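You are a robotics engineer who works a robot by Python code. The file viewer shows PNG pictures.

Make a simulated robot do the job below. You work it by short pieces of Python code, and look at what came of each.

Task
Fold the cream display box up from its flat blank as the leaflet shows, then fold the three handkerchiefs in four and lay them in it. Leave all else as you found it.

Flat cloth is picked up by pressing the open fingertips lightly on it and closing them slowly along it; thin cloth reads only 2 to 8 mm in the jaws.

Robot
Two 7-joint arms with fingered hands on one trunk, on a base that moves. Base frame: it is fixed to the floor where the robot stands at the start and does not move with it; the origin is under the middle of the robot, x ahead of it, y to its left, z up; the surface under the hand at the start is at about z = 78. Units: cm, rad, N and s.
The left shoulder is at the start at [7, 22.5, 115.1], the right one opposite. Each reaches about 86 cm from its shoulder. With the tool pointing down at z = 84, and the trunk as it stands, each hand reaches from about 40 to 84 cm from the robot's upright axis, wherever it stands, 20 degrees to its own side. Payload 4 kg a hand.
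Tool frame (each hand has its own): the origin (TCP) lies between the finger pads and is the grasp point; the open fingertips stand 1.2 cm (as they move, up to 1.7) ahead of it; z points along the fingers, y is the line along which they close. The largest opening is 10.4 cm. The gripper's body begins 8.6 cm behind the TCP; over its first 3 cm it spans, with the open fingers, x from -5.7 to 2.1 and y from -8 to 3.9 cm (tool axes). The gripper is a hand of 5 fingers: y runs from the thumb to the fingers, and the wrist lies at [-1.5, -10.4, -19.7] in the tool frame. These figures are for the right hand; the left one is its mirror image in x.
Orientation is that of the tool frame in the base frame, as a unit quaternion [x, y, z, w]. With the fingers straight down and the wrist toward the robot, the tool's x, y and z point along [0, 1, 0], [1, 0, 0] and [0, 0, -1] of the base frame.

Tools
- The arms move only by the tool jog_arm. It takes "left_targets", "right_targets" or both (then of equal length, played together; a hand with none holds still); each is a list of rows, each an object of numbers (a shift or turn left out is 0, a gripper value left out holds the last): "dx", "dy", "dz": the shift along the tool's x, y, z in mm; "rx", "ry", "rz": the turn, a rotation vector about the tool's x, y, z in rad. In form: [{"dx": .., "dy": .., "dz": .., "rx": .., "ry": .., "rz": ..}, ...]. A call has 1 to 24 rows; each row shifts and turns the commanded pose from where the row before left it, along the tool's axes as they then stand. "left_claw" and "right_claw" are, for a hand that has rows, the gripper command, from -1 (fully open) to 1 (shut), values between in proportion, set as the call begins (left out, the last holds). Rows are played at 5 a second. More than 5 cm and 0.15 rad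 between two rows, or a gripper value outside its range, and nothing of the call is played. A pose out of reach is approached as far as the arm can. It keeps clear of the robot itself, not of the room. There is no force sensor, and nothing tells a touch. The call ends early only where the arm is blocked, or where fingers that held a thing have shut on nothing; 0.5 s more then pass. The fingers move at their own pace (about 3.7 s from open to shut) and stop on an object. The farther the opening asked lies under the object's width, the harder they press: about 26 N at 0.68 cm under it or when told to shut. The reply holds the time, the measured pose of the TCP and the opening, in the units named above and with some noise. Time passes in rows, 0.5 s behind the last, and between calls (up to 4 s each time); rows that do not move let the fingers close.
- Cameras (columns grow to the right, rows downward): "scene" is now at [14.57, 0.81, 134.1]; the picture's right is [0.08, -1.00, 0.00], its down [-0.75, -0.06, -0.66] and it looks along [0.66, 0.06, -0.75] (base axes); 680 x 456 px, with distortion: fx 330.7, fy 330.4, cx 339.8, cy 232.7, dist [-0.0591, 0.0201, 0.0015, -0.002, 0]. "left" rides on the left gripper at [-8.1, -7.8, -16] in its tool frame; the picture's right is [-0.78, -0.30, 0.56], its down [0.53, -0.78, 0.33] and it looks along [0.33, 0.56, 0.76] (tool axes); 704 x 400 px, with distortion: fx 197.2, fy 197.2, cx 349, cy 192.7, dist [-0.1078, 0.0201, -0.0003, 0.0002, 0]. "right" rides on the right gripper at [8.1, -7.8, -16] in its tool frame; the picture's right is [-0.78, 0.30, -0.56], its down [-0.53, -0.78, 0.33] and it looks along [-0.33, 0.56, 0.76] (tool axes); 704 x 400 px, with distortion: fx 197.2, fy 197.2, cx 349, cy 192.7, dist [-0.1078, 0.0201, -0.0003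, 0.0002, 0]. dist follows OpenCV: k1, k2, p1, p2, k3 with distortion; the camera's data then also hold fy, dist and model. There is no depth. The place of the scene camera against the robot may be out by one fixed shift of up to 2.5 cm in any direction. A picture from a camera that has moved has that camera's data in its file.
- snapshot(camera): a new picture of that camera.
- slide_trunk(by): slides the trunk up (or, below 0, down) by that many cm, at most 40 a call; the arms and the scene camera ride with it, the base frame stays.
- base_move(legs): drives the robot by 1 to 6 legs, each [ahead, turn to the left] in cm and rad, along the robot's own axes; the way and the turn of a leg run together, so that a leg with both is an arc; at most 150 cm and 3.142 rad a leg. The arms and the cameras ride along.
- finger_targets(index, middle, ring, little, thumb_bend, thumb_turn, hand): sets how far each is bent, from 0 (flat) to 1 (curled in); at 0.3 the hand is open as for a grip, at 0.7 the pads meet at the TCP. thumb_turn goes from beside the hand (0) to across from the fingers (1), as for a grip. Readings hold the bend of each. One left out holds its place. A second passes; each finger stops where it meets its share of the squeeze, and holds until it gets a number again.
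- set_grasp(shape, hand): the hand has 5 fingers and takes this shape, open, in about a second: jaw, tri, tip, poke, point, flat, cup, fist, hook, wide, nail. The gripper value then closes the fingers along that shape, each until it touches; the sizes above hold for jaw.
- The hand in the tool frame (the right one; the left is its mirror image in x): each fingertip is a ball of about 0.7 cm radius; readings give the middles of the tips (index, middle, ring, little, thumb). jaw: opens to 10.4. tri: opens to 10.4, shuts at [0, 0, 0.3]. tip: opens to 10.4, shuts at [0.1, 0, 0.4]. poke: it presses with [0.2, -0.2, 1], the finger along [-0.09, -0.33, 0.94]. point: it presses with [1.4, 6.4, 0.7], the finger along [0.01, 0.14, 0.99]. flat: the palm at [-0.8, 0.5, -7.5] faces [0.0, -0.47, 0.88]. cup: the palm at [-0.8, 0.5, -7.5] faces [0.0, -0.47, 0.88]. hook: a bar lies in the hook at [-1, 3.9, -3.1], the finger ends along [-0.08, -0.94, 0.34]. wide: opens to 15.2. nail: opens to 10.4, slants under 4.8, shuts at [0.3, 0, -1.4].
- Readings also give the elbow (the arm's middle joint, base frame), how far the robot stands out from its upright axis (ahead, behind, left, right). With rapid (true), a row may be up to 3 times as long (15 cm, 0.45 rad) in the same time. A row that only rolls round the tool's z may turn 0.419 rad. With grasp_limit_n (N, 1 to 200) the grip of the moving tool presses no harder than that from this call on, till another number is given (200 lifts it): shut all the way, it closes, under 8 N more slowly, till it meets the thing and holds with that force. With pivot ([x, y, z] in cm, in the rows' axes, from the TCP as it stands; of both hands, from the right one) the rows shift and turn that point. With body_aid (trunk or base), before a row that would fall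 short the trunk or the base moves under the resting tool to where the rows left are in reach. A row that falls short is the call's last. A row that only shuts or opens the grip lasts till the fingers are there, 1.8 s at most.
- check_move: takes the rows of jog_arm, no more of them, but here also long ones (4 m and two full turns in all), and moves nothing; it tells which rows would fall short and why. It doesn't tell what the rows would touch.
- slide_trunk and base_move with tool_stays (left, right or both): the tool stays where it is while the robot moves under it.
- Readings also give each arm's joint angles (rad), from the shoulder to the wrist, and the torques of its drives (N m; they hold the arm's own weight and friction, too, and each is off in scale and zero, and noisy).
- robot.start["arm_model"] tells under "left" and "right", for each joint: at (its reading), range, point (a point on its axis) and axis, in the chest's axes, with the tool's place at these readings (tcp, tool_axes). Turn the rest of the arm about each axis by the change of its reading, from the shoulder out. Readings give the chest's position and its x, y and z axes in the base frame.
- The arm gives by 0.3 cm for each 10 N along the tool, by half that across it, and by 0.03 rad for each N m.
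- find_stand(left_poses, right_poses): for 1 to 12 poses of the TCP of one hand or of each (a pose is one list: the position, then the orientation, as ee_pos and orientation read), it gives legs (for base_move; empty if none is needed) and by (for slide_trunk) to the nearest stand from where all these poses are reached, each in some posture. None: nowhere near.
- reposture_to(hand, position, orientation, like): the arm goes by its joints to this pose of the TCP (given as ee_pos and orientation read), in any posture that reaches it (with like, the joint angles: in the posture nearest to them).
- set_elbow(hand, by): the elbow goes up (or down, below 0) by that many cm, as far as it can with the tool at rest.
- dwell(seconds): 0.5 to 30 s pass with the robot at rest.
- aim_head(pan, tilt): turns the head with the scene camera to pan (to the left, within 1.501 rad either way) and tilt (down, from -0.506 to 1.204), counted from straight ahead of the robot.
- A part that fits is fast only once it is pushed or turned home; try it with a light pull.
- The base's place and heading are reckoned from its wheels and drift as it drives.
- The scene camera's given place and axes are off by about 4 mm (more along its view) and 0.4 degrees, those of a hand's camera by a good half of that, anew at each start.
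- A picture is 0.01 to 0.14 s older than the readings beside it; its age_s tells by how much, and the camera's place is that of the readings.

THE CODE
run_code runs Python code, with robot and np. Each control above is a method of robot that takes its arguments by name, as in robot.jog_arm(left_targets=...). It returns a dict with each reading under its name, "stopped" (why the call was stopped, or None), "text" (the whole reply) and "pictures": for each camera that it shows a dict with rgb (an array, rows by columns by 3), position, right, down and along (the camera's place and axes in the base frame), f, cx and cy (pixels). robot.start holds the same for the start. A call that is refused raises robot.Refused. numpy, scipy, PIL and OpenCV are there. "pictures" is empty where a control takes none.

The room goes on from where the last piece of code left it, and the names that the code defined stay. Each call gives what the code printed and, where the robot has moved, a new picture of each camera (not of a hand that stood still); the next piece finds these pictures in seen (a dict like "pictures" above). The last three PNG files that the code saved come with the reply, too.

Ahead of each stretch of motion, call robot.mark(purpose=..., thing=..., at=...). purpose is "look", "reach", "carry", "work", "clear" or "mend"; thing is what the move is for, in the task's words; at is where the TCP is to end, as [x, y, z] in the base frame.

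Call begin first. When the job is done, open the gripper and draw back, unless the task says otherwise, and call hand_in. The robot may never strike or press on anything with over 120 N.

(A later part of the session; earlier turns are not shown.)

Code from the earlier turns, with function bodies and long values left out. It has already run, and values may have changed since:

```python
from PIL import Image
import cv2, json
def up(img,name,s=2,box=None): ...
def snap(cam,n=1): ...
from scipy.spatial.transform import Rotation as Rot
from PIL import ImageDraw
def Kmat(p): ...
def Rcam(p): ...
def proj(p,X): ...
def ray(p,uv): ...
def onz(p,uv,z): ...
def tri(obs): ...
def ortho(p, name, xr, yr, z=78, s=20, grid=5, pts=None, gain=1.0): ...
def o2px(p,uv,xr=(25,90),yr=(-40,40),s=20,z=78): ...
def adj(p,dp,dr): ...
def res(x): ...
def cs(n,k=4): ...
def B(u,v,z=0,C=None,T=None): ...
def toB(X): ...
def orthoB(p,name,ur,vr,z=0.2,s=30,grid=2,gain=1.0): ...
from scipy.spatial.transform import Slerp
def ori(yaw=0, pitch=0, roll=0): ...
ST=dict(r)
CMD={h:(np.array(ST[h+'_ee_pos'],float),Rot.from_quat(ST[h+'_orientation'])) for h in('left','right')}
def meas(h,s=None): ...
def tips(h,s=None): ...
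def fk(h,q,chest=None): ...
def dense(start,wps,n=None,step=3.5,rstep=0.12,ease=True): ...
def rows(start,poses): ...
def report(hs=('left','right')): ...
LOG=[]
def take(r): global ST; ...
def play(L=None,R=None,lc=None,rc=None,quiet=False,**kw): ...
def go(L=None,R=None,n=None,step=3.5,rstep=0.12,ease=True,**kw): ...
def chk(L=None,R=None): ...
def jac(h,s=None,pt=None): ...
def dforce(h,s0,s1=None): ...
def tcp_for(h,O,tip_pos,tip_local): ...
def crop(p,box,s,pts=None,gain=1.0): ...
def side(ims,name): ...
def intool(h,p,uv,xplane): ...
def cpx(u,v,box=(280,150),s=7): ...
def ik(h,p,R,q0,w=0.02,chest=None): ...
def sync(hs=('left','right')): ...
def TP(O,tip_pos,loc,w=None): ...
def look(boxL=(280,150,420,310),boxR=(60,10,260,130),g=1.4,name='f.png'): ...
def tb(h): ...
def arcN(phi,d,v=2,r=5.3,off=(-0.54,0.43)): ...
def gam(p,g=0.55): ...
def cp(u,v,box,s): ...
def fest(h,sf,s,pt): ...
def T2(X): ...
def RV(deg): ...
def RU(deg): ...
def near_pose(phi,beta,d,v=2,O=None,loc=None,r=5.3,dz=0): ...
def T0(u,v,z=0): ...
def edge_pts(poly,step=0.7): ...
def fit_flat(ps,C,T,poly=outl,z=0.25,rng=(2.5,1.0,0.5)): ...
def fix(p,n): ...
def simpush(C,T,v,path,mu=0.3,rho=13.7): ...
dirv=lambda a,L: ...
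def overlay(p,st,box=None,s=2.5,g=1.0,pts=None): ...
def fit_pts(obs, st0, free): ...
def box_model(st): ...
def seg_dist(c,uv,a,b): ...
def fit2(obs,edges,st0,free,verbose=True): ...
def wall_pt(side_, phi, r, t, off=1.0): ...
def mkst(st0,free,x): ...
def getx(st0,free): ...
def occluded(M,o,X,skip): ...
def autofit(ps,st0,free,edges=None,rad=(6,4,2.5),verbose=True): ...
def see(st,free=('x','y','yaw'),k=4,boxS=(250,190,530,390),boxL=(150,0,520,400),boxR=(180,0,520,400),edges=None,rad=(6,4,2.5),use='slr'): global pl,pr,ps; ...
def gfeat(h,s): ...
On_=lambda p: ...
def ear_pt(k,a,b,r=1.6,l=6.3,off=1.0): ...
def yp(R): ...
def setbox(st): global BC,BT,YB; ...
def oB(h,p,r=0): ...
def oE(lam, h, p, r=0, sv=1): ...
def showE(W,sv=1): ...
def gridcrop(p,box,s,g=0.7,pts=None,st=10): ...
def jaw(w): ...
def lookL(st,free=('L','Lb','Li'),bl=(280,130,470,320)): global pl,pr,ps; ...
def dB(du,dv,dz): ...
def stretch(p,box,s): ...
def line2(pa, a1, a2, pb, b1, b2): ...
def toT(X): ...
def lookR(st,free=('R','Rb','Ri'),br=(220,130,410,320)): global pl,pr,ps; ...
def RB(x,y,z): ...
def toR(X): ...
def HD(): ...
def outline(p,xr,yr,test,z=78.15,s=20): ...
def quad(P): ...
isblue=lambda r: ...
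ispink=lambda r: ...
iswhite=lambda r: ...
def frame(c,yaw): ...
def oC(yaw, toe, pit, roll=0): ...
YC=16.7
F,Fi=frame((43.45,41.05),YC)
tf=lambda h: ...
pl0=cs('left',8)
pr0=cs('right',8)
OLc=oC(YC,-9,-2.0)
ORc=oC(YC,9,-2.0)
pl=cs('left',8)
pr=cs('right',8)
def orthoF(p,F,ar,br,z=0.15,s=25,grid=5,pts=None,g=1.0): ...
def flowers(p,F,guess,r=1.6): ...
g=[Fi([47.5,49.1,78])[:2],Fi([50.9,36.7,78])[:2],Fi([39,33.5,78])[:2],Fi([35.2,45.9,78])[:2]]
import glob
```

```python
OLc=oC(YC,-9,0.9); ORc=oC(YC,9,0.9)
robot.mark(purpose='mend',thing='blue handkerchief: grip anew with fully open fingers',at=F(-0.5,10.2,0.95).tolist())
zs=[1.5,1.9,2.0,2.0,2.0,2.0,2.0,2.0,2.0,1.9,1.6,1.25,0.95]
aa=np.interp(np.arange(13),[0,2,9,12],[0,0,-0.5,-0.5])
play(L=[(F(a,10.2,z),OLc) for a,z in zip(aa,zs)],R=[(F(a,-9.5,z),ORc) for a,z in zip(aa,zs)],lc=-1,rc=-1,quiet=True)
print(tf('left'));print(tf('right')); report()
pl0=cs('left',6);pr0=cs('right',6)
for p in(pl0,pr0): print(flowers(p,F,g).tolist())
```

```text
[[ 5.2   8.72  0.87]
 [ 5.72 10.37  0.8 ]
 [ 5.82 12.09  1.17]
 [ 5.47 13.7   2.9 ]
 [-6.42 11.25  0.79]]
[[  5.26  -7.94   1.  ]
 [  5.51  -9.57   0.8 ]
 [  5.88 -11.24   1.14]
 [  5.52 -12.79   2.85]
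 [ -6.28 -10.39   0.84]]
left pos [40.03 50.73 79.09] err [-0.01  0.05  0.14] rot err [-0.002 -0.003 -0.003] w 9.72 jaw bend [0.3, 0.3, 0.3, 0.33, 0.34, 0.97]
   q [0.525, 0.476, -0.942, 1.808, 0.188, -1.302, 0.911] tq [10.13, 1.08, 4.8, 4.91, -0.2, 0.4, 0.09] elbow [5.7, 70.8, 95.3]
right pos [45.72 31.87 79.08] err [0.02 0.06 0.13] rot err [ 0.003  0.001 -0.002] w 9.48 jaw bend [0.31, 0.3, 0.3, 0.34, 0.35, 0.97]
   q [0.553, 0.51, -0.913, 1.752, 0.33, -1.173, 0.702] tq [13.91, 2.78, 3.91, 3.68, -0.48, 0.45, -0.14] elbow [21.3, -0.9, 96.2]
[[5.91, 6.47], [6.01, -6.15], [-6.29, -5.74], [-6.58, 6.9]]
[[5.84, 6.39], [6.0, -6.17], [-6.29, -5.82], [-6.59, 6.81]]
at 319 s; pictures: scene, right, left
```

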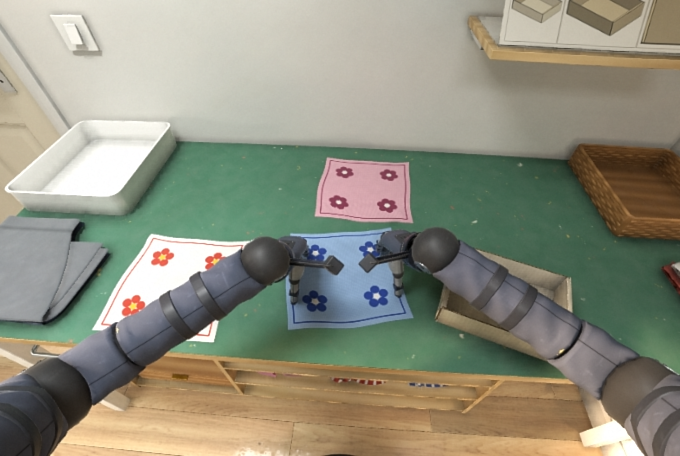

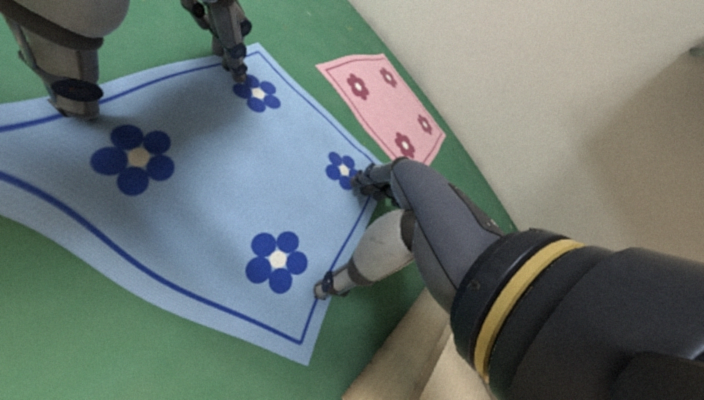

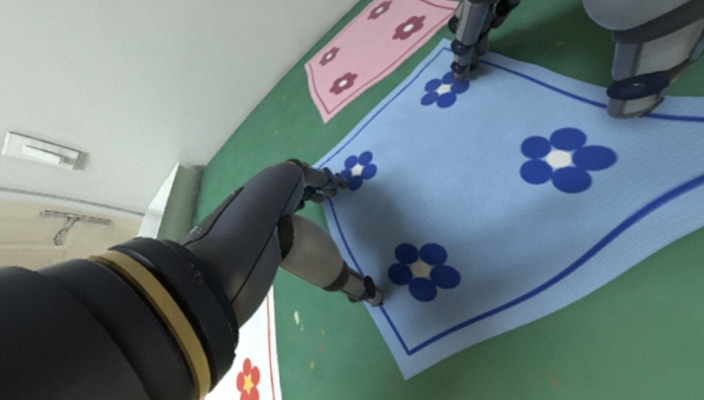

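```python
robot.mark(purpose='work',thing='blue handkerchief: rake up a pleat on its middle line',at=F(-2.2,10.2,0.95).tolist())
aa=np.linspace(-0.5,-2.2,7)[1:]
play(L=[(F(a,10.2,0.95),OLc) for a in aa],R=[(F(a,-9.5,0.95),ORc) for a in aa],lc=1-7/5.2,rc=1-7/5.2,quiet=True)
print(tf('left'));print(tf('right')); report()
pl=cs('left',6);pr=cs('right',6)
for p in(pl,pr): print(flowers(p,F,g).tolist())
side([gridcrop(pr,(20,0,420,380),2.3),gridcrop(pl,(280,0,680,380),2.3)],'b.png')
```

```text
STOPPED: stopped in row 6 (right hand): the held thing left the tool; the commanded pose is now the measured one
time: 321.1
left_ee_pos: [38.61, 50.23, 79.22]
left_orientation: [0.659, 0.752, 0.009, 0.009]
left_width: 3.62
left_shape: jaw
left_bend: [0.57, 0.54, 0.6, 0.59, 0.58, 1.0]
left_fingertips: [[-0.61, 2.51, 0.36], [1.11, 2.78, 0.34], [2.76, 2.19, -0.03], [4.1, 2.27, -1.12], [-0.01, -2.16, 0.25]]
left_joint angles: [0.497, 0.49, -0.946, 1.868, 0.162, -1.328, 0.932]
left_joint torques: [10.56, 1.82, 4.81, 5.31, -0.19, 0.24, 0.11]
left_elbow: [4.8, 71.0, 94.9]
right_ee_pos: [44.29, 31.42, 79.28]
right_orientation: [0.531, 0.847, 0.008, 0.005]
right_width: 7.7
right_shape: jaw
right_bend: [0.43, 0.4
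left pos [38.61 50.23 79.22] err [0.2  0.04 0.27] rot err [-0.003 -0.01  -0.003] w 3.62 jaw bend [0.57, 0.54, 0.6, 0.59, 0.58, 1.0]
   q [0.497, 0.49, -0.946, 1.868, 0.162, -1.328, 0.932] tq [10.56, 1.82, 4.81, 5.31, -0.19, 0.24, 0.11] elbow [4.8, 71.0, 94.9]
right pos [44.29 31.42 79.28] err [0.22 0.1  0.33] rot err [ 0.004 -0.002  0.002] w 7.7 jaw bend [0.43, 0.43, 0.43, 0.44, 0.38, 0.99]
   q [0.534, 0.543, -0.927, 1.817, 0.318, -1.189, 0.737] tq [14.79, 3.92, 4.95, 5.24, -0.79, 0.71, -0.12] elbow [20.7, -2.0, 96.2]
Traceback (most recent call last):
  File "code154", line 3, in <module>
    play(L=[(F(a,10.2,0.95),OLc) for a in aa],R=[(F(a,-9.5,0.95),ORc) for a in aa],lc=1-7/5.2,rc=1-7/5.2,quiet=True)
    ~~~~^^^^^^^^^^^^^^^^^^^^^^^^^^^^^^^^^^^^^^^^^^^^^^^^^^^^^^^^^^^^^^^^^^^^^^^^^^^^^^^^^^^^^^^^^^^^^^^^^^^^^^^^^^^^
  File "code8", line 75, in play
    print(r['text'][:600]); report(); raise RuntimeError('stopped')
                                      ^^^^^^^^^^^^^^^^^^^^^^^^^^^^^
RuntimeError: stopped
at 321 s; pictures: scene, right, left
```

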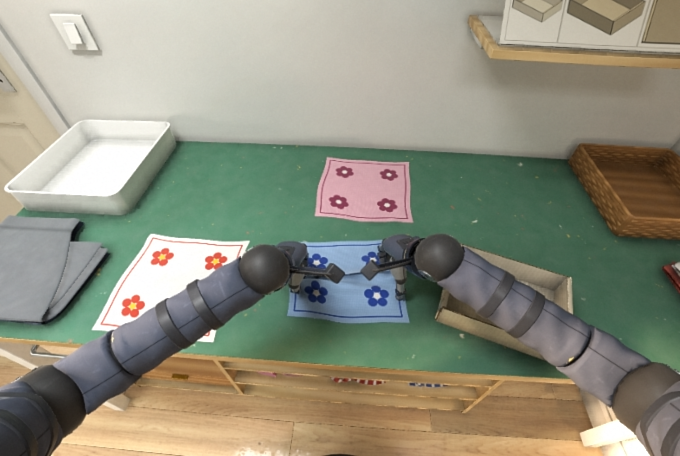

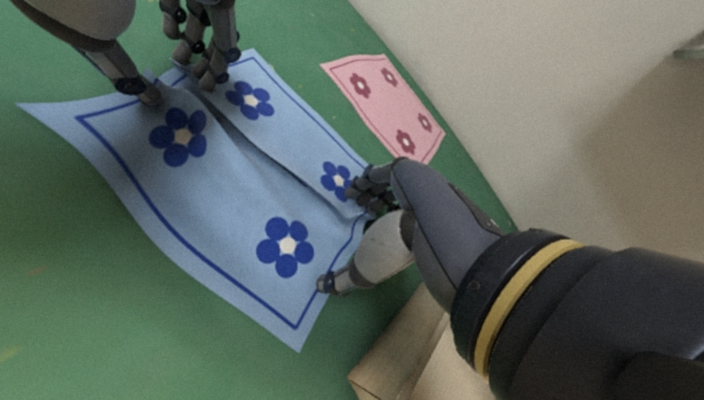

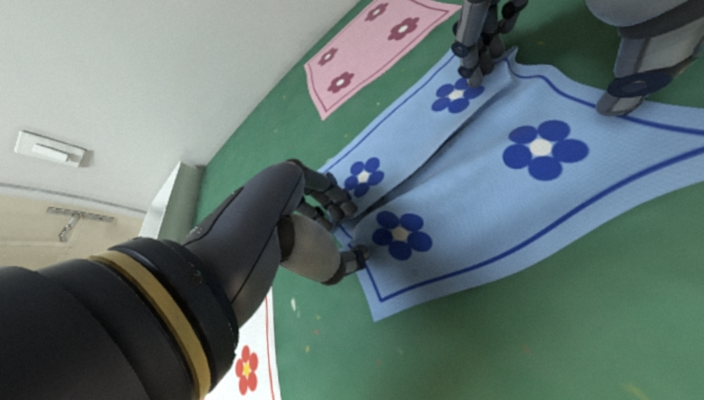

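```python
print(ST['text']); sync()
print(tf('left'));print(tf('right'))
pl=cs('left',8);pr=cs('right',8);ps=cs('scene',8)
side([gridcrop(pr,(100,20,420,300),3),gridcrop(pl,(300,20,620,300),3)],'b.png')
side([orthoF(pr,F,(-15,15),(-15,15),s=30,pts=np.r_[tf('left'),tf('right')]),orthoF(pl,F,(-15,15),(-15,15),s=30,pts=np.r_[tf('left'),tf('right')])],'a.png')
```

```text
time: 321.1
left_ee_pos: [38.61, 50.23, 79.22]
left_orientation: [0.659, 0.752, 0.009, 0.009]
left_width: 3.62
left_shape: jaw
left_bend: [0.57, 0.54, 0.6, 0.59, 0.58, 1.0]
left_fingertips: [[-0.61, 2.51, 0.36], [1.11, 2.78, 0.34], [2.76, 2.19, -0.03], [4.1, 2.27, -1.12], [-0.01, -2.16, 0.25]]
left_joint angles: [0.497, 0.49, -0.946, 1.868, 0.162, -1.328, 0.932]
left_joint torques: [10.56, 1.82, 4.81, 5.31, -0.19, 0.24, 0.11]
left_elbow: [4.8, 71.0, 94.9]
right_ee_pos: [44.29, 31.42, 79.28]
right_orientation: [0.531, 0.847, 0.008, 0.005]
right_width: 7.7
right_shape: jaw
right_bend: [0.43, 0.43, 0.43, 0.44, 0.38, 0.99]
right_fingertips: [[0.56, 4.23, 0.39], [-1.07, 4.19, 0.46], [-2.72, 4.26, -0.01], [-4.18, 4.42, -1.29], [-0.06, -5.31, 0.27]]
right_joint angles: [0.534, 0.543, -0.927, 1.817, 0.318, -1.189, 0.737]
right_joint torques: [14.79, 3.92, 4.95, 5.24, -0.79, 0.71, -0.12]
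right_elbow: [20.7, -2.0, 96.2]
left joints allow a turn about the tool's z of: [3.84, -1.222]
right joints allow a turn about the tool's z of: [1.571, -3.491]
trunk travel left (down, up): [-70.1, 23.9]
robot x, y, heading: [-9.65, 30.9, 0.21]
stands out: [60.0, 27.0, 44.0, 46.0]
chest position: [-9.47, 30.64, 120.59]
chest axes: [[0.9786, 0.2058, -0.0001], [-0.2058, 0.9786, 0.0001], [0.0001, -0.0001, 1.0]]
head pan, tilt: [0.002, 0.848]
stopped in row 6 (right hand): the held thing left the tool; the commanded pose is now the measured one
[[ 0.39  9.18  0.92]
 [ 0.93 10.84  0.95]
 [ 0.6  12.56  1.3 ]
 [ 0.87 13.88  2.39]
 [-4.13 10.52  0.92]]
[[  2.13  -8.24   0.97]
 [  2.35  -9.86   0.9 ]
 [  2.67 -11.47   1.37]
 [  3.04 -12.89   2.65]
 [ -7.19 -10.37   0.91]]
at 321 s; pictures: b.png, a.png
```

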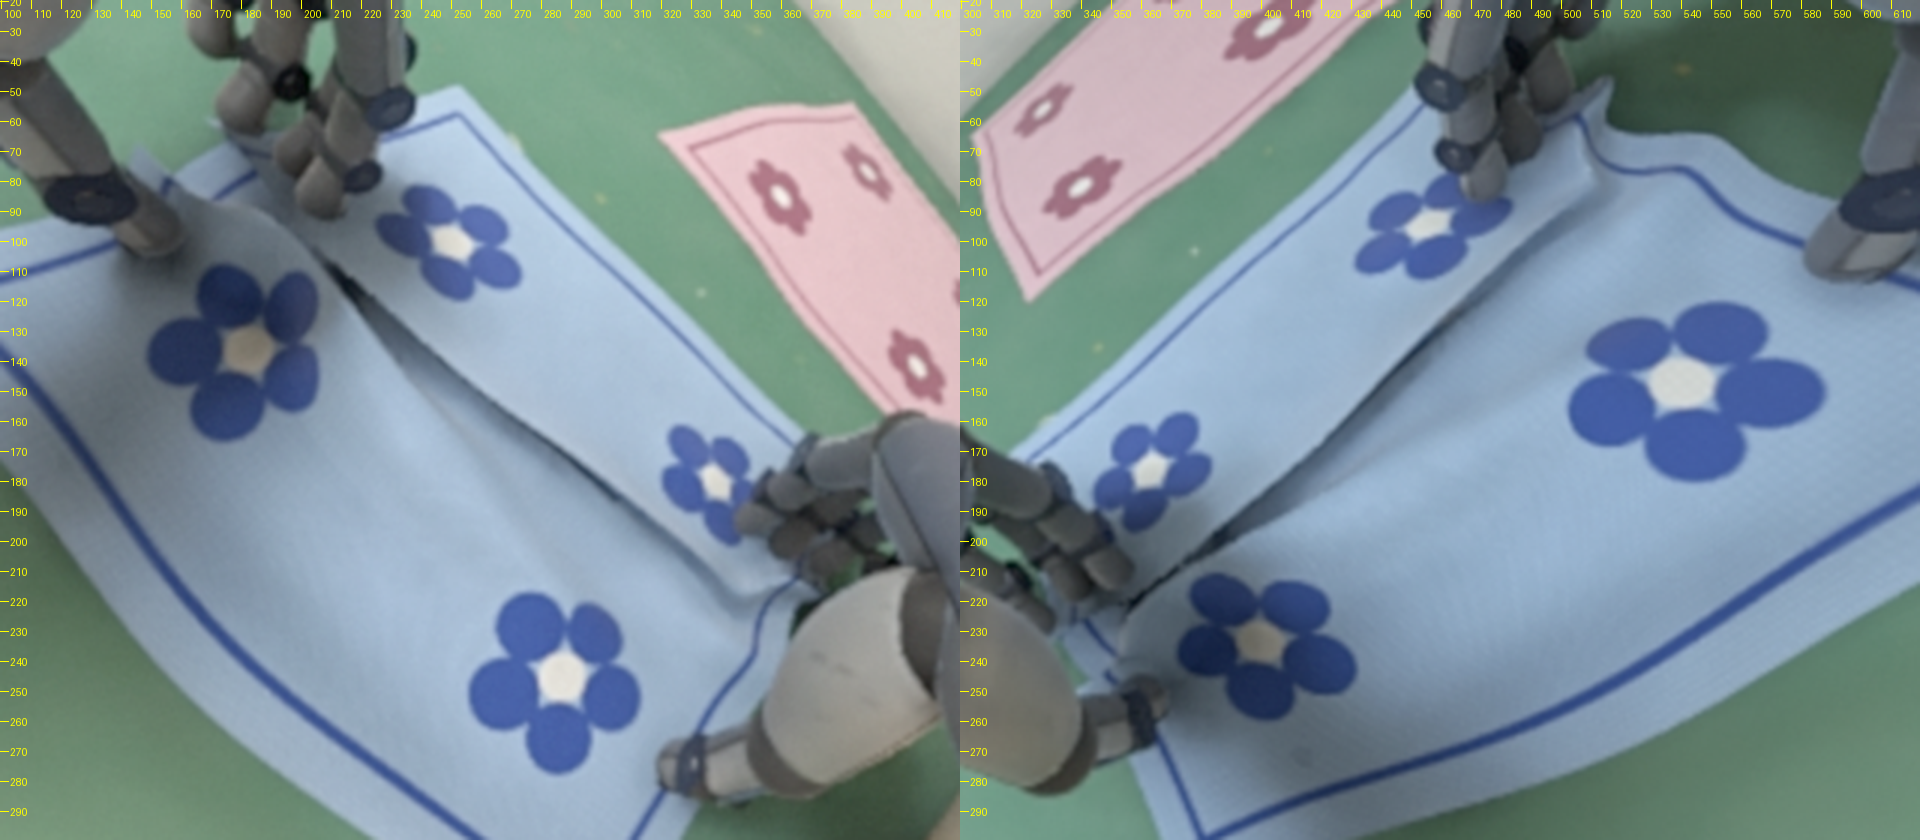

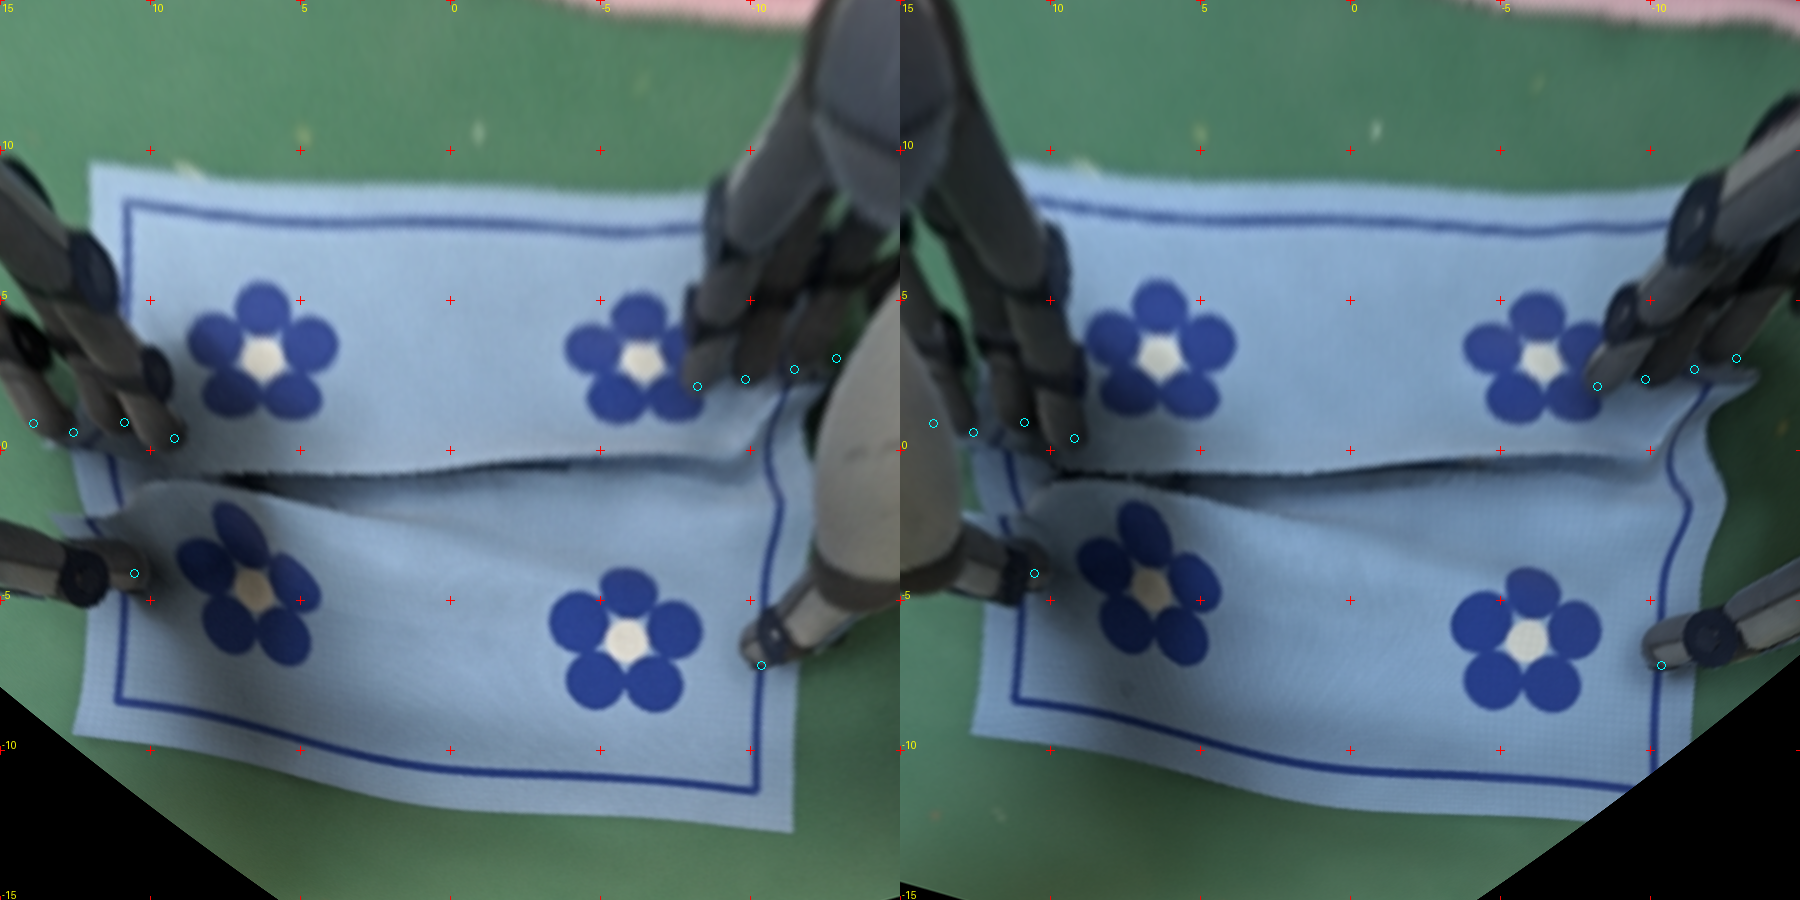

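```python
def playS(L=None,R=None,**kw):
    # like play, but a stop on "held thing left" only re-syncs
    try: return play(L=L,R=R,**kw)
    except RuntimeError:
        sync(); return None
print(Fi(CMD['left'][0]).round(2),Fi(CMD['right'][0]).round(2))
robot.mark(purpose='mend',thing='blue handkerchief: spread it flat again',at=F(-0.3,10.2,0.95).tolist())
play(L=[(F(-2.0,10.2,1.0),OLc)]*5,R=[(F(-1.95,-9.5,1.0),ORc)]*5,lc=1-7.9/5.2,quiet=True)
aa=np.linspace(-2.0,-0.2,7)[1:]
play(L=[(F(a,10.2,0.97),OLc) for a in aa],R=[(F(a,-9.5,0.97),ORc) for a in aa],lc=-1,rc=-1)
print(tf('left'));print(tf('right'))
pl=cs('left',6);pr=cs('right',6)
for p in(pl,pr): print(flowers(p,F,g).tolist())
side([orthoF(pr,F,(-15,15),(-15,15),s=25,pts=np.r_[tf('left'),tf('right')]),orthoF(pl,F,(-15,15),(-15,15),s=25,pts=np.r_[tf('left'),tf('right')])],'a.png')
```

```text
[-2.   10.18  1.22] [-1.96 -9.47  1.28]
left pos [40.22 50.72 79.07] err [-0.11 -0.04  0.1 ] rot err [ 0.004  0.    -0.003] w 10.29 jaw bend [0.31, 0.29, 0.3, 0.3, 0.29, 0.97]
   q [0.529, 0.469, -0.937, 1.801, 0.188, -1.309, 0.901] tq [11.63, 1.57, 5.29, 4.4, -0.54, 0.47, 0.1] elbow [5.8, 70.61, 95.2]
right pos [45.97 31.84 79.11] err [-0.02 -0.05  0.14] rot err [ 0.004 -0.005  0.002] w 10.29 jaw bend [0.33, 0.3, 0.3, 0.3, 0.33, 0.97]
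   q [0.564, 0.517, -0.923, 1.749, 0.337, -1.162, 0.707] tq [15.43, 3.57, 4.88, 4.52, -0.58, 0.51, -0.17] elbow [21.5, -1.1, 96.3]
[[ 5.15  8.66  0.84]
 [ 5.93 10.3   0.87]
 [ 5.96 11.99  1.22]
 [ 6.01 13.48  3.08]
 [-6.36 11.15  0.81]]
[[  5.01  -8.15   0.74]
 [  5.78  -9.72   0.84]
 [  6.06 -11.33   1.29]
 [  6.16 -12.87   3.23]
 [ -6.15 -10.51   0.78]]
[[5.11, 6.08], [6.48, -6.16], [-7.23, -5.73], [-5.89, 6.88]]
[[7.36, 6.8], [6.48, -6.09], [-7.25, -5.79], [-5.94, 6.85]]
at 325 s; pictures: scene, right, left, a.png
```

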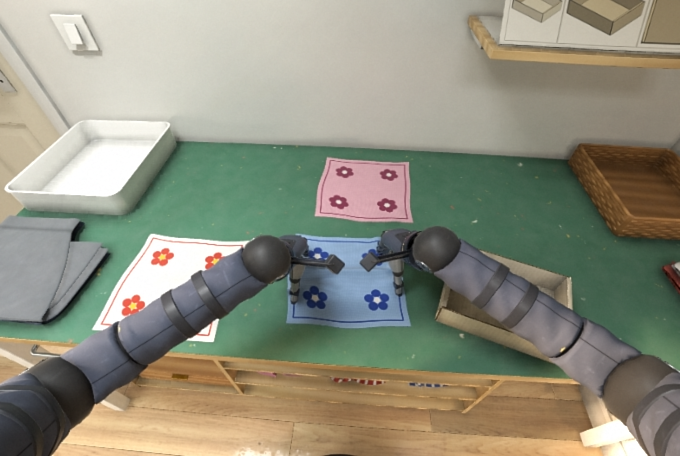

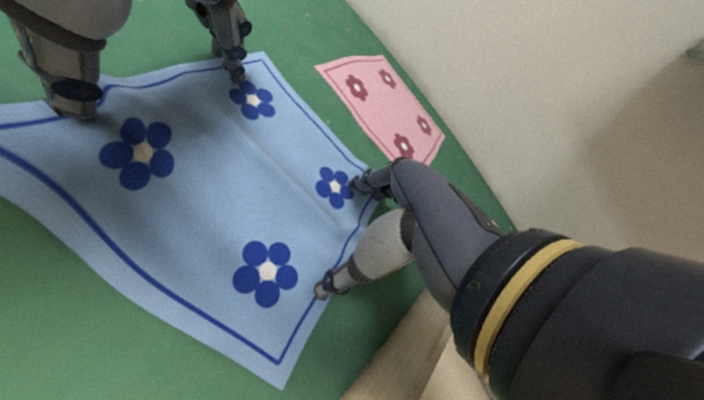

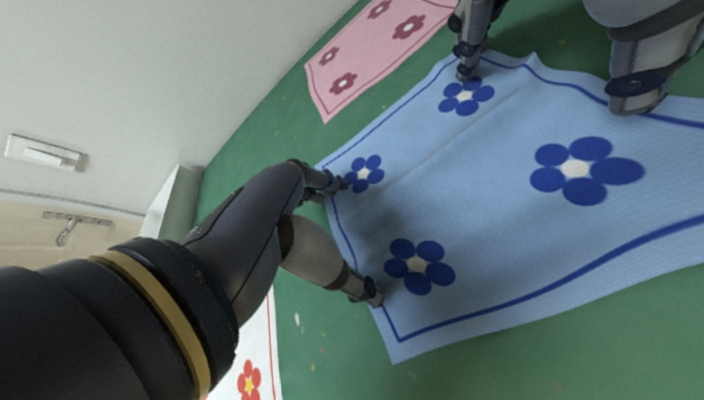

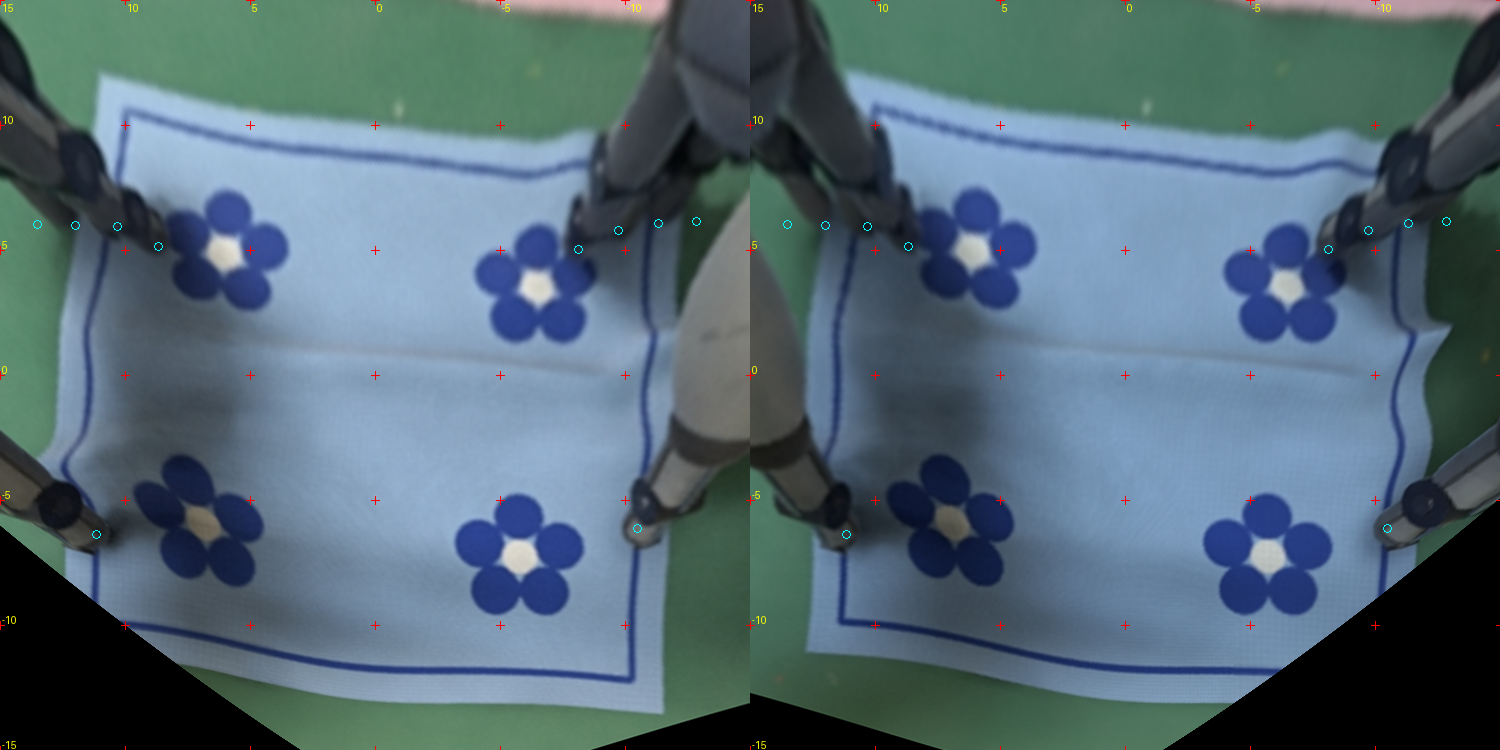

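```python
W0=4.6
OLc=oC(YC-3,-8,2.3); ORc=oC(YC-3,11,2.3)
aL,bL,aR,bR=0.15,10.0,-1.75,-9.7
robot.mark(purpose='reach',thing='blue handkerchief: both ends of its middle line',at=F(aL,bL,1.1).tolist())
zs=[1.7,2.5,2.9,2.9,2.9,2.9,2.9,2.9,2.6,2.0,1.5,1.1]
s_=np.clip(np.arange(12)/7,0,1)
def blend(h,a,b,O,zs,s_):
    a0,b0,_=Fi(CMD[h][0]); sl=Slerp([0,1],Rot.concatenate([CMD[h][1],O]))
    return [(F(a0+(a-a0)*s,b0+(b-b0)*s,z),sl(s)) for s,z in zip(s_,zs)]
play(L=blend('left',aL,bL,OLc,zs,s_),R=blend('right',aR,bR,ORc,zs,s_),lc=1-W0/5.2,rc=1-W0/5.2)
print(tf('left'));print(tf('right'))
pl=cs('left',6);pr=cs('right',6)
side([orthoF(pr,F,(-15,15),(-15,15),s=25,pts=np.r_[tf('left'),tf('right')]),orthoF(pl,F,(-15,15),(-15,15),s=25,pts=np.r_[tf('left'),tf('right')])],'a.png')
side([gridcrop(pr,(40,0,300,160),3.5),gridcrop(pl,(420,0,680,160),3.5)],'b.png')
```

```text
left pos [40.72 50.7  79.31] err [-0.    0.03  0.21] rot err [ 0.001 -0.    -0.   ] w 4.62 jaw bend [0.52, 0.53, 0.52, 0.52, 0.52, 1.0]
   q [0.527, 0.473, -0.935, 1.799, 0.185, -1.274, 0.874] tq [10.68, 1.08, 4.55, 4.74, -0.2, 0.26, 0.06] elbow [5.8, 70.8, 95.2]
right pos [44.62 31.21 79.35] err [ 0.06 -0.05  0.25] rot err [0.003 0.003 0.001] w 4.59 jaw bend [0.53, 0.53, 0.52, 0.53, 0.53, 1.0]
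   q [0.52, 0.541, -0.915, 1.817, 0.288, -1.182, 0.747] tq [13.68, 3.13, 3.92, 3.67, -0.45, 0.44, -0.27] elbow [20.4, -2.0, 96.0]
[[ 3.01  8.9   1.01]
 [ 3.33 10.66  1.06]
 [ 3.65 12.18  1.47]
 [ 4.13 13.61  2.71]
 [-2.87 10.6   0.95]]
[[  1.19  -8.7    1.09]
 [  1.37 -10.41   1.11]
 [  1.73 -12.04   1.45]
 [  2.14 -13.43   2.81]
 [ -4.77 -10.27   0.94]]
at 328 s; pictures: scene, right, left, a.png, b.png
```

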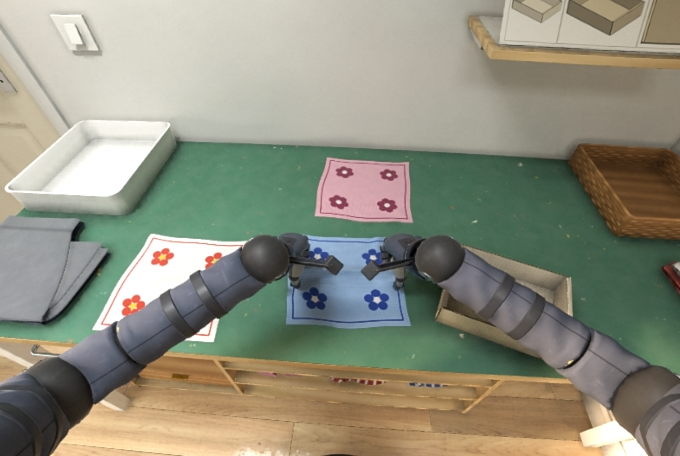

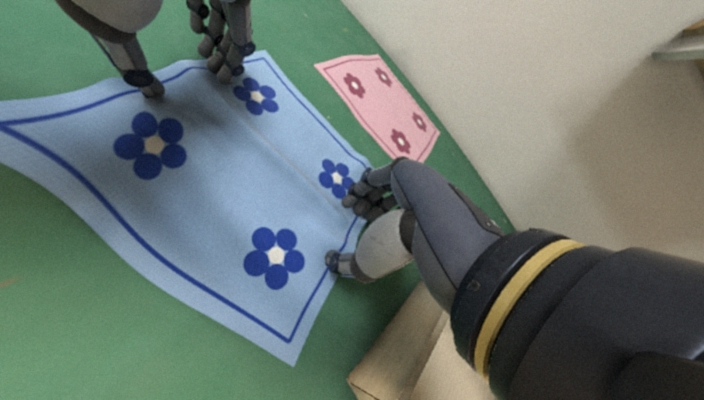

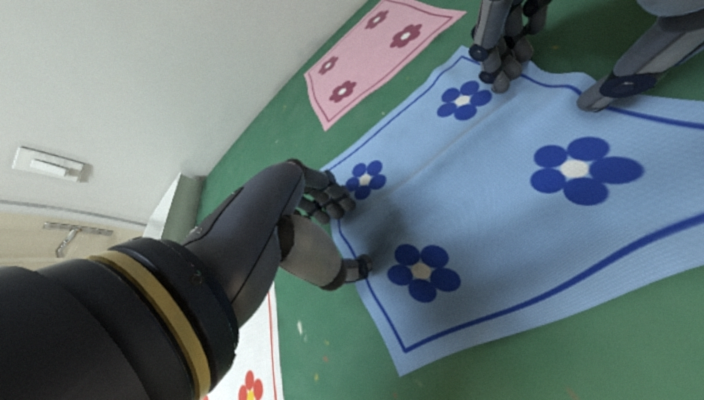

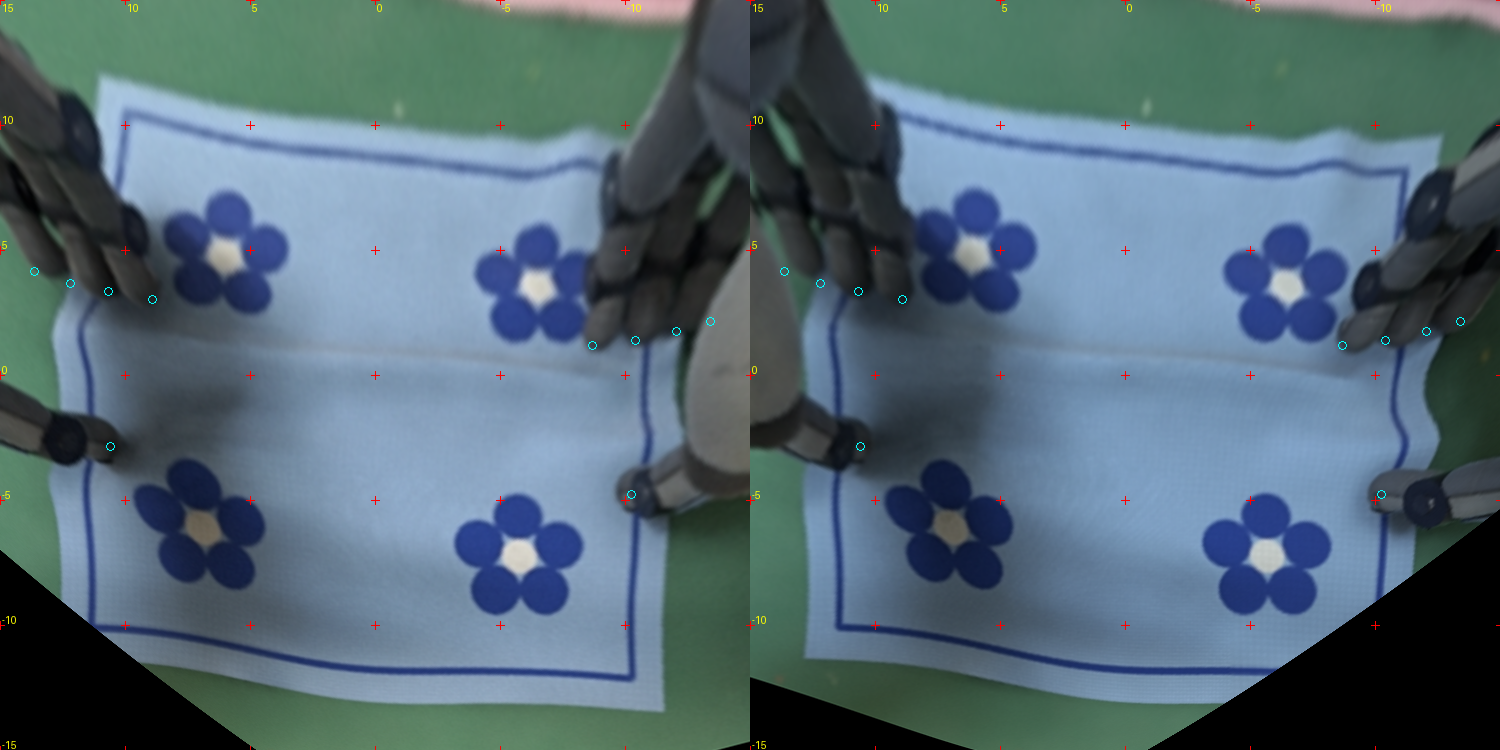

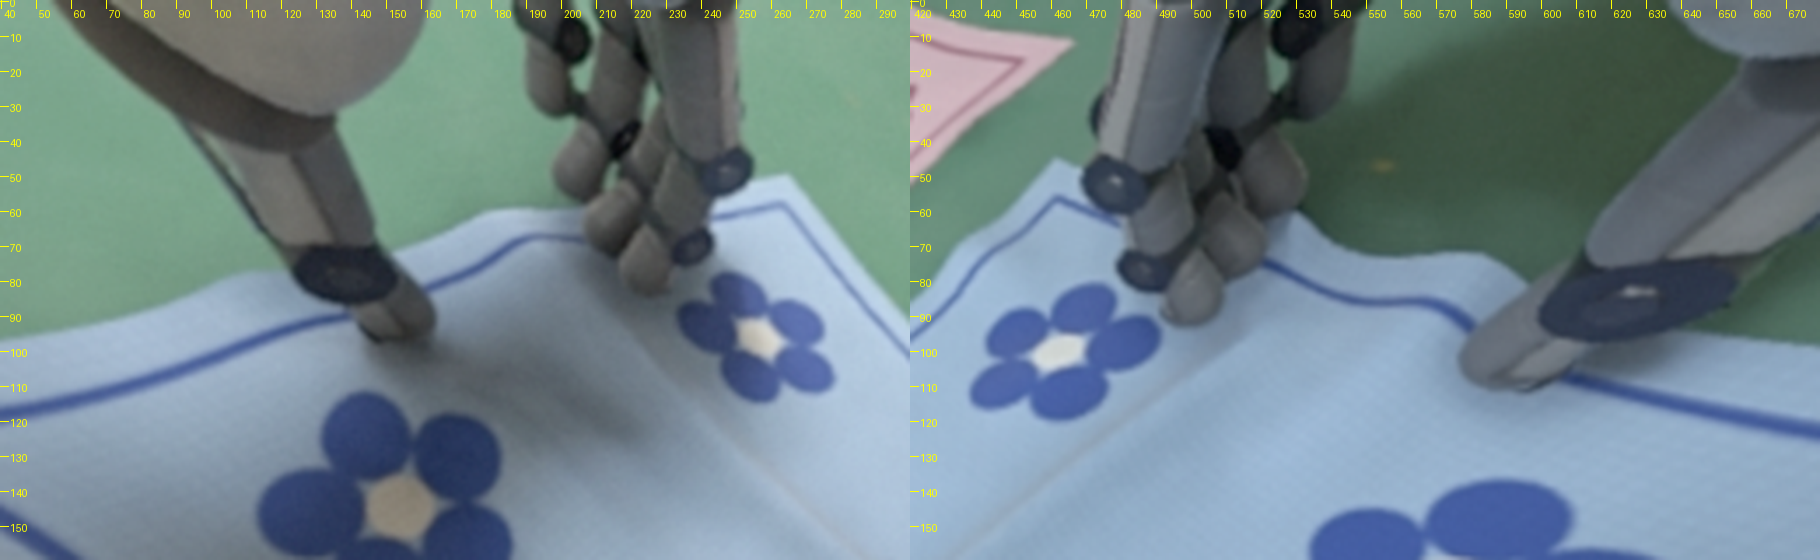

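```python
def sweep(h,d,n,z0,z1):
    p,O=CMD[h]; y=O.apply([0,1,0]); y[2]=0; y/=np.linalg.norm(y)
    return [(np.r_[(p+y*d*(i+1)/n)[:2],78+z0+(z1-z0)*(i+1)/n],O) for i in range(n)]
Ls=sweep('left',2.2,8,1.15,1.12); Rs=sweep('right',2.2,8,1.17,1.14)
robot.mark(purpose='work',thing='blue handkerchief: pinch up its middle line',at=Ls[-1][0].tolist())
playS(L=Ls+[Ls[-1]],R=Rs+[Rs[-1]],lc=1,rc=1)
print(tf('left'));print(tf('right'))
pl=cs('left',6);pr=cs('right',6)
side([orthoF(pr,F,(-15,15),(-15,15),s=25,pts=np.r_[tf('left'),tf('right')]),orthoF(pl,F,(-15,15),(-15,15),s=25,pts=np.r_[tf('left'),tf('right')])],'a.png')
side([gridcrop(pr,(60,0,320,160),3.5),gridcrop(pl,(400,0,660,160),3.5)],'b.png')
```

```text
left pos [42.9  50.85 79.35] err [-0.01 -0.04  0.23] rot err [ 0.002 -0.001 -0.   ] w 0.86 jaw bend [0.7, 0.71, 0.71, 0.72, 0.55, 1.0]
   q [0.565, 0.442, -0.929, 1.723, 0.204, -1.248, 0.845] tq [10.97, 2.01, 4.58, 4.83, -0.19, 0.37, 0.1] elbow [7.2, 70.0, 95.5]
right pos [46.55 32.11 79.36] err [-0.01 -0.07  0.22] rot err [0.003 0.003 0.001] w 0.0 jaw bend [0.7, 0.71, 0.72, 0.72, 0.7, 1.0]
   q [0.562, 0.501, -0.913, 1.74, 0.307, -1.166, 0.717] tq [14.81, 3.1, 4.56, 3.96, -0.8, 0.56, -0.18] elbow [21.5, -0.6, 96.1]
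[[ 2.43  8.95  1.07]
 [ 2.58 10.6   0.85]
 [ 2.87 12.22  1.24]
 [ 3.22 13.75  2.62]
 [-0.72 10.01  0.9 ]]
[[  0.74  -8.73   0.93]
 [  0.67 -10.53   0.82]
 [  0.75 -12.11   1.33]
 [  1.09 -13.58   2.53]
 [ -0.81  -9.59   0.89]]
at 330 s; pictures: scene, right, left, a.png, b.png
```

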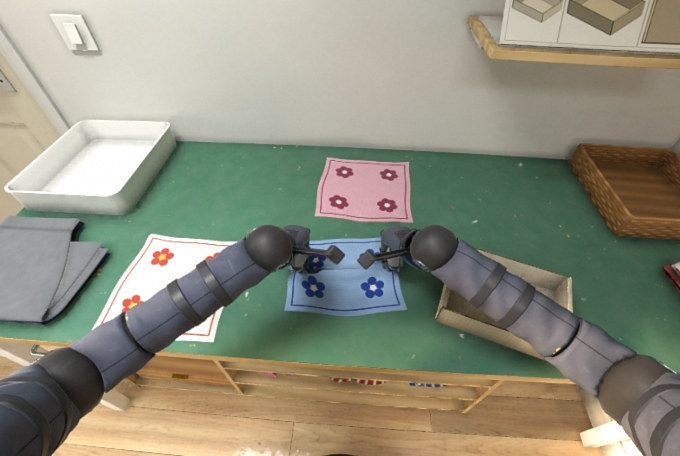

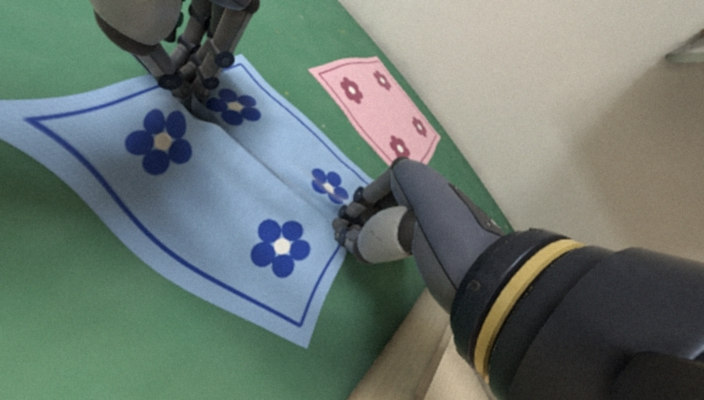

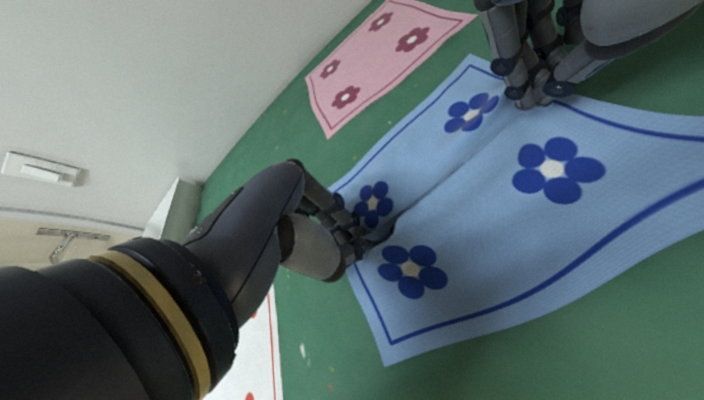

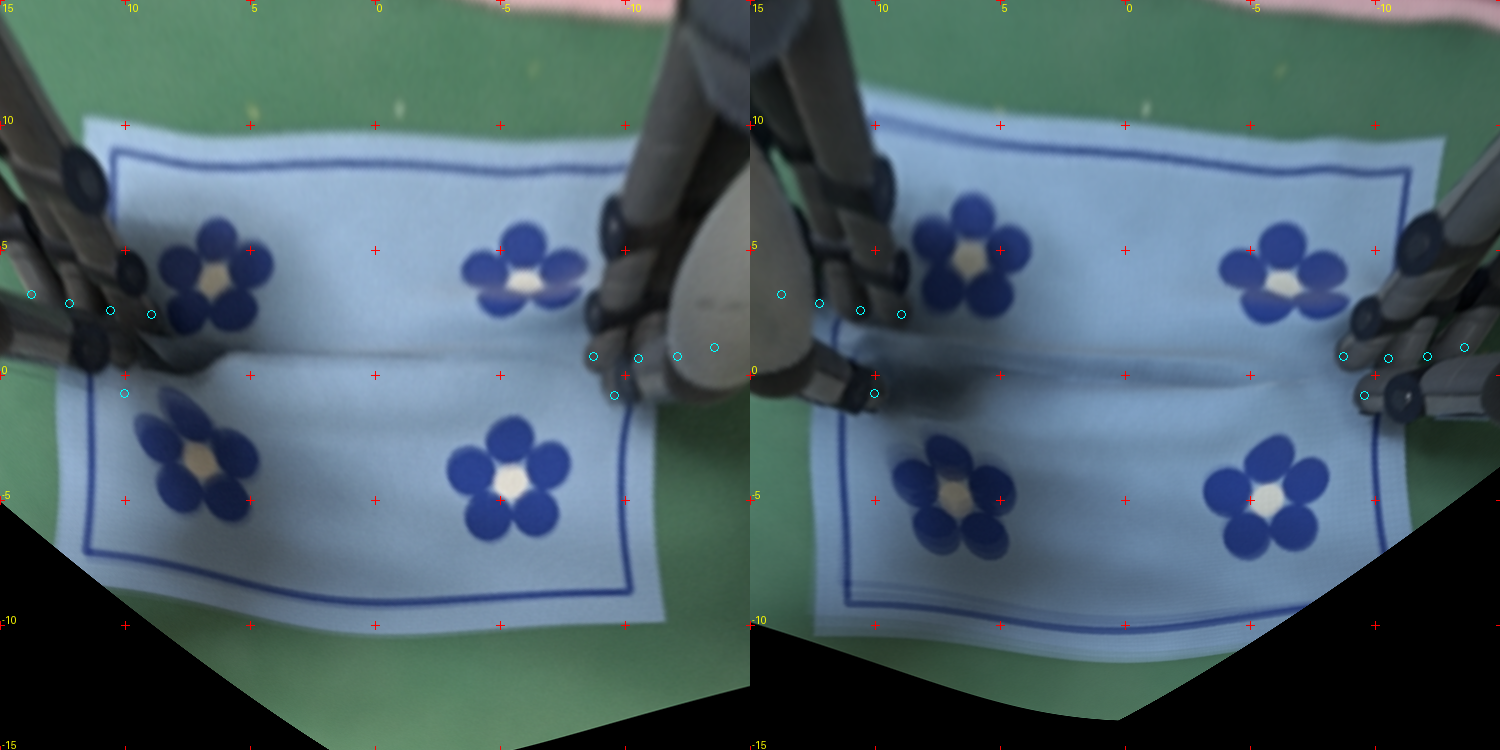

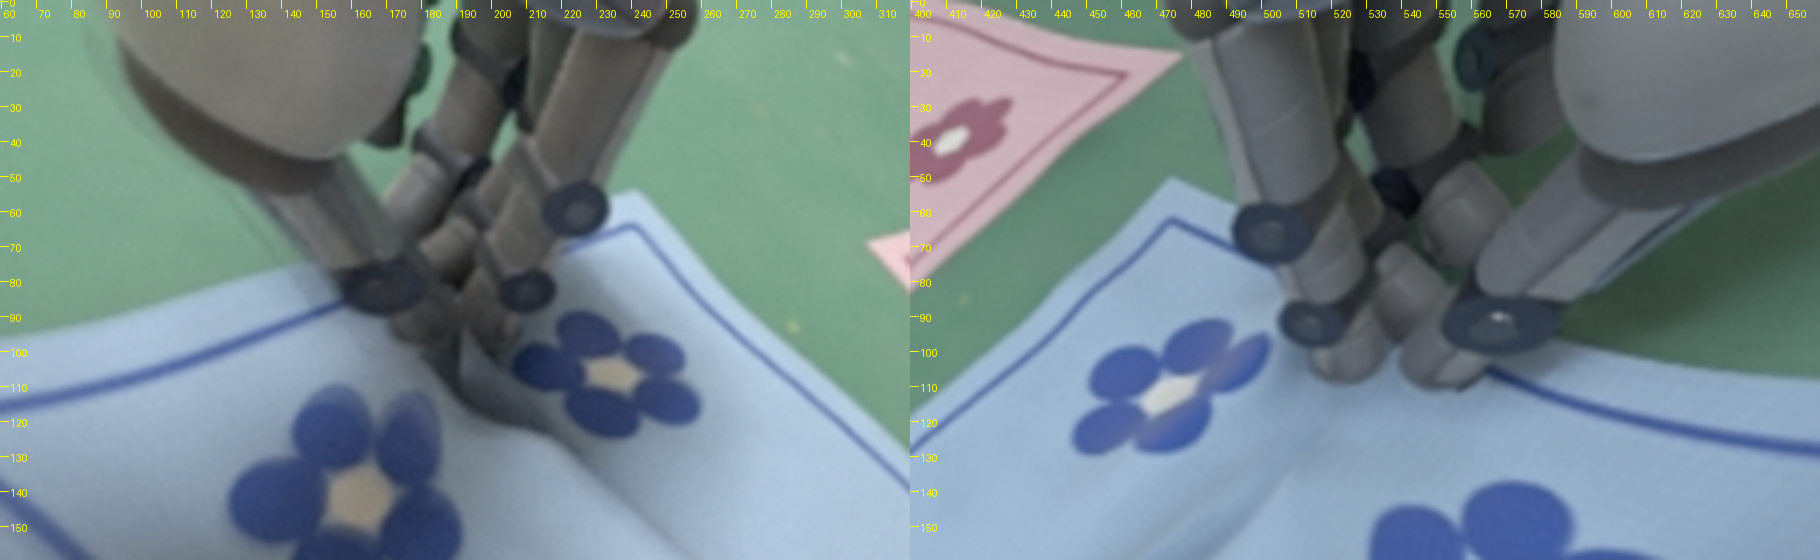

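```python
r=robot.snapshot(camera='right'); print(r['text'][:900])
pl=cs('left',6);pr=cs('right',6)
side([orthoF(pr,F,(-15,15),(-15,15),s=25),orthoF(pl,F,(-15,15),(-15,15),s=25)],'a.png')
side([gridcrop(pr,(130,40,290,160),5.8),gridcrop(pl,(440,40,600,160),5.8)],'b.png')
side([gridcrop(pr,(280,160,420,290),6.5,0.7),gridcrop(pl,(290,160,430,290),6.5,0.6)],'c.png')
```

```text
taken
at 330 s; pictures: a.png, b.png, c.png
```

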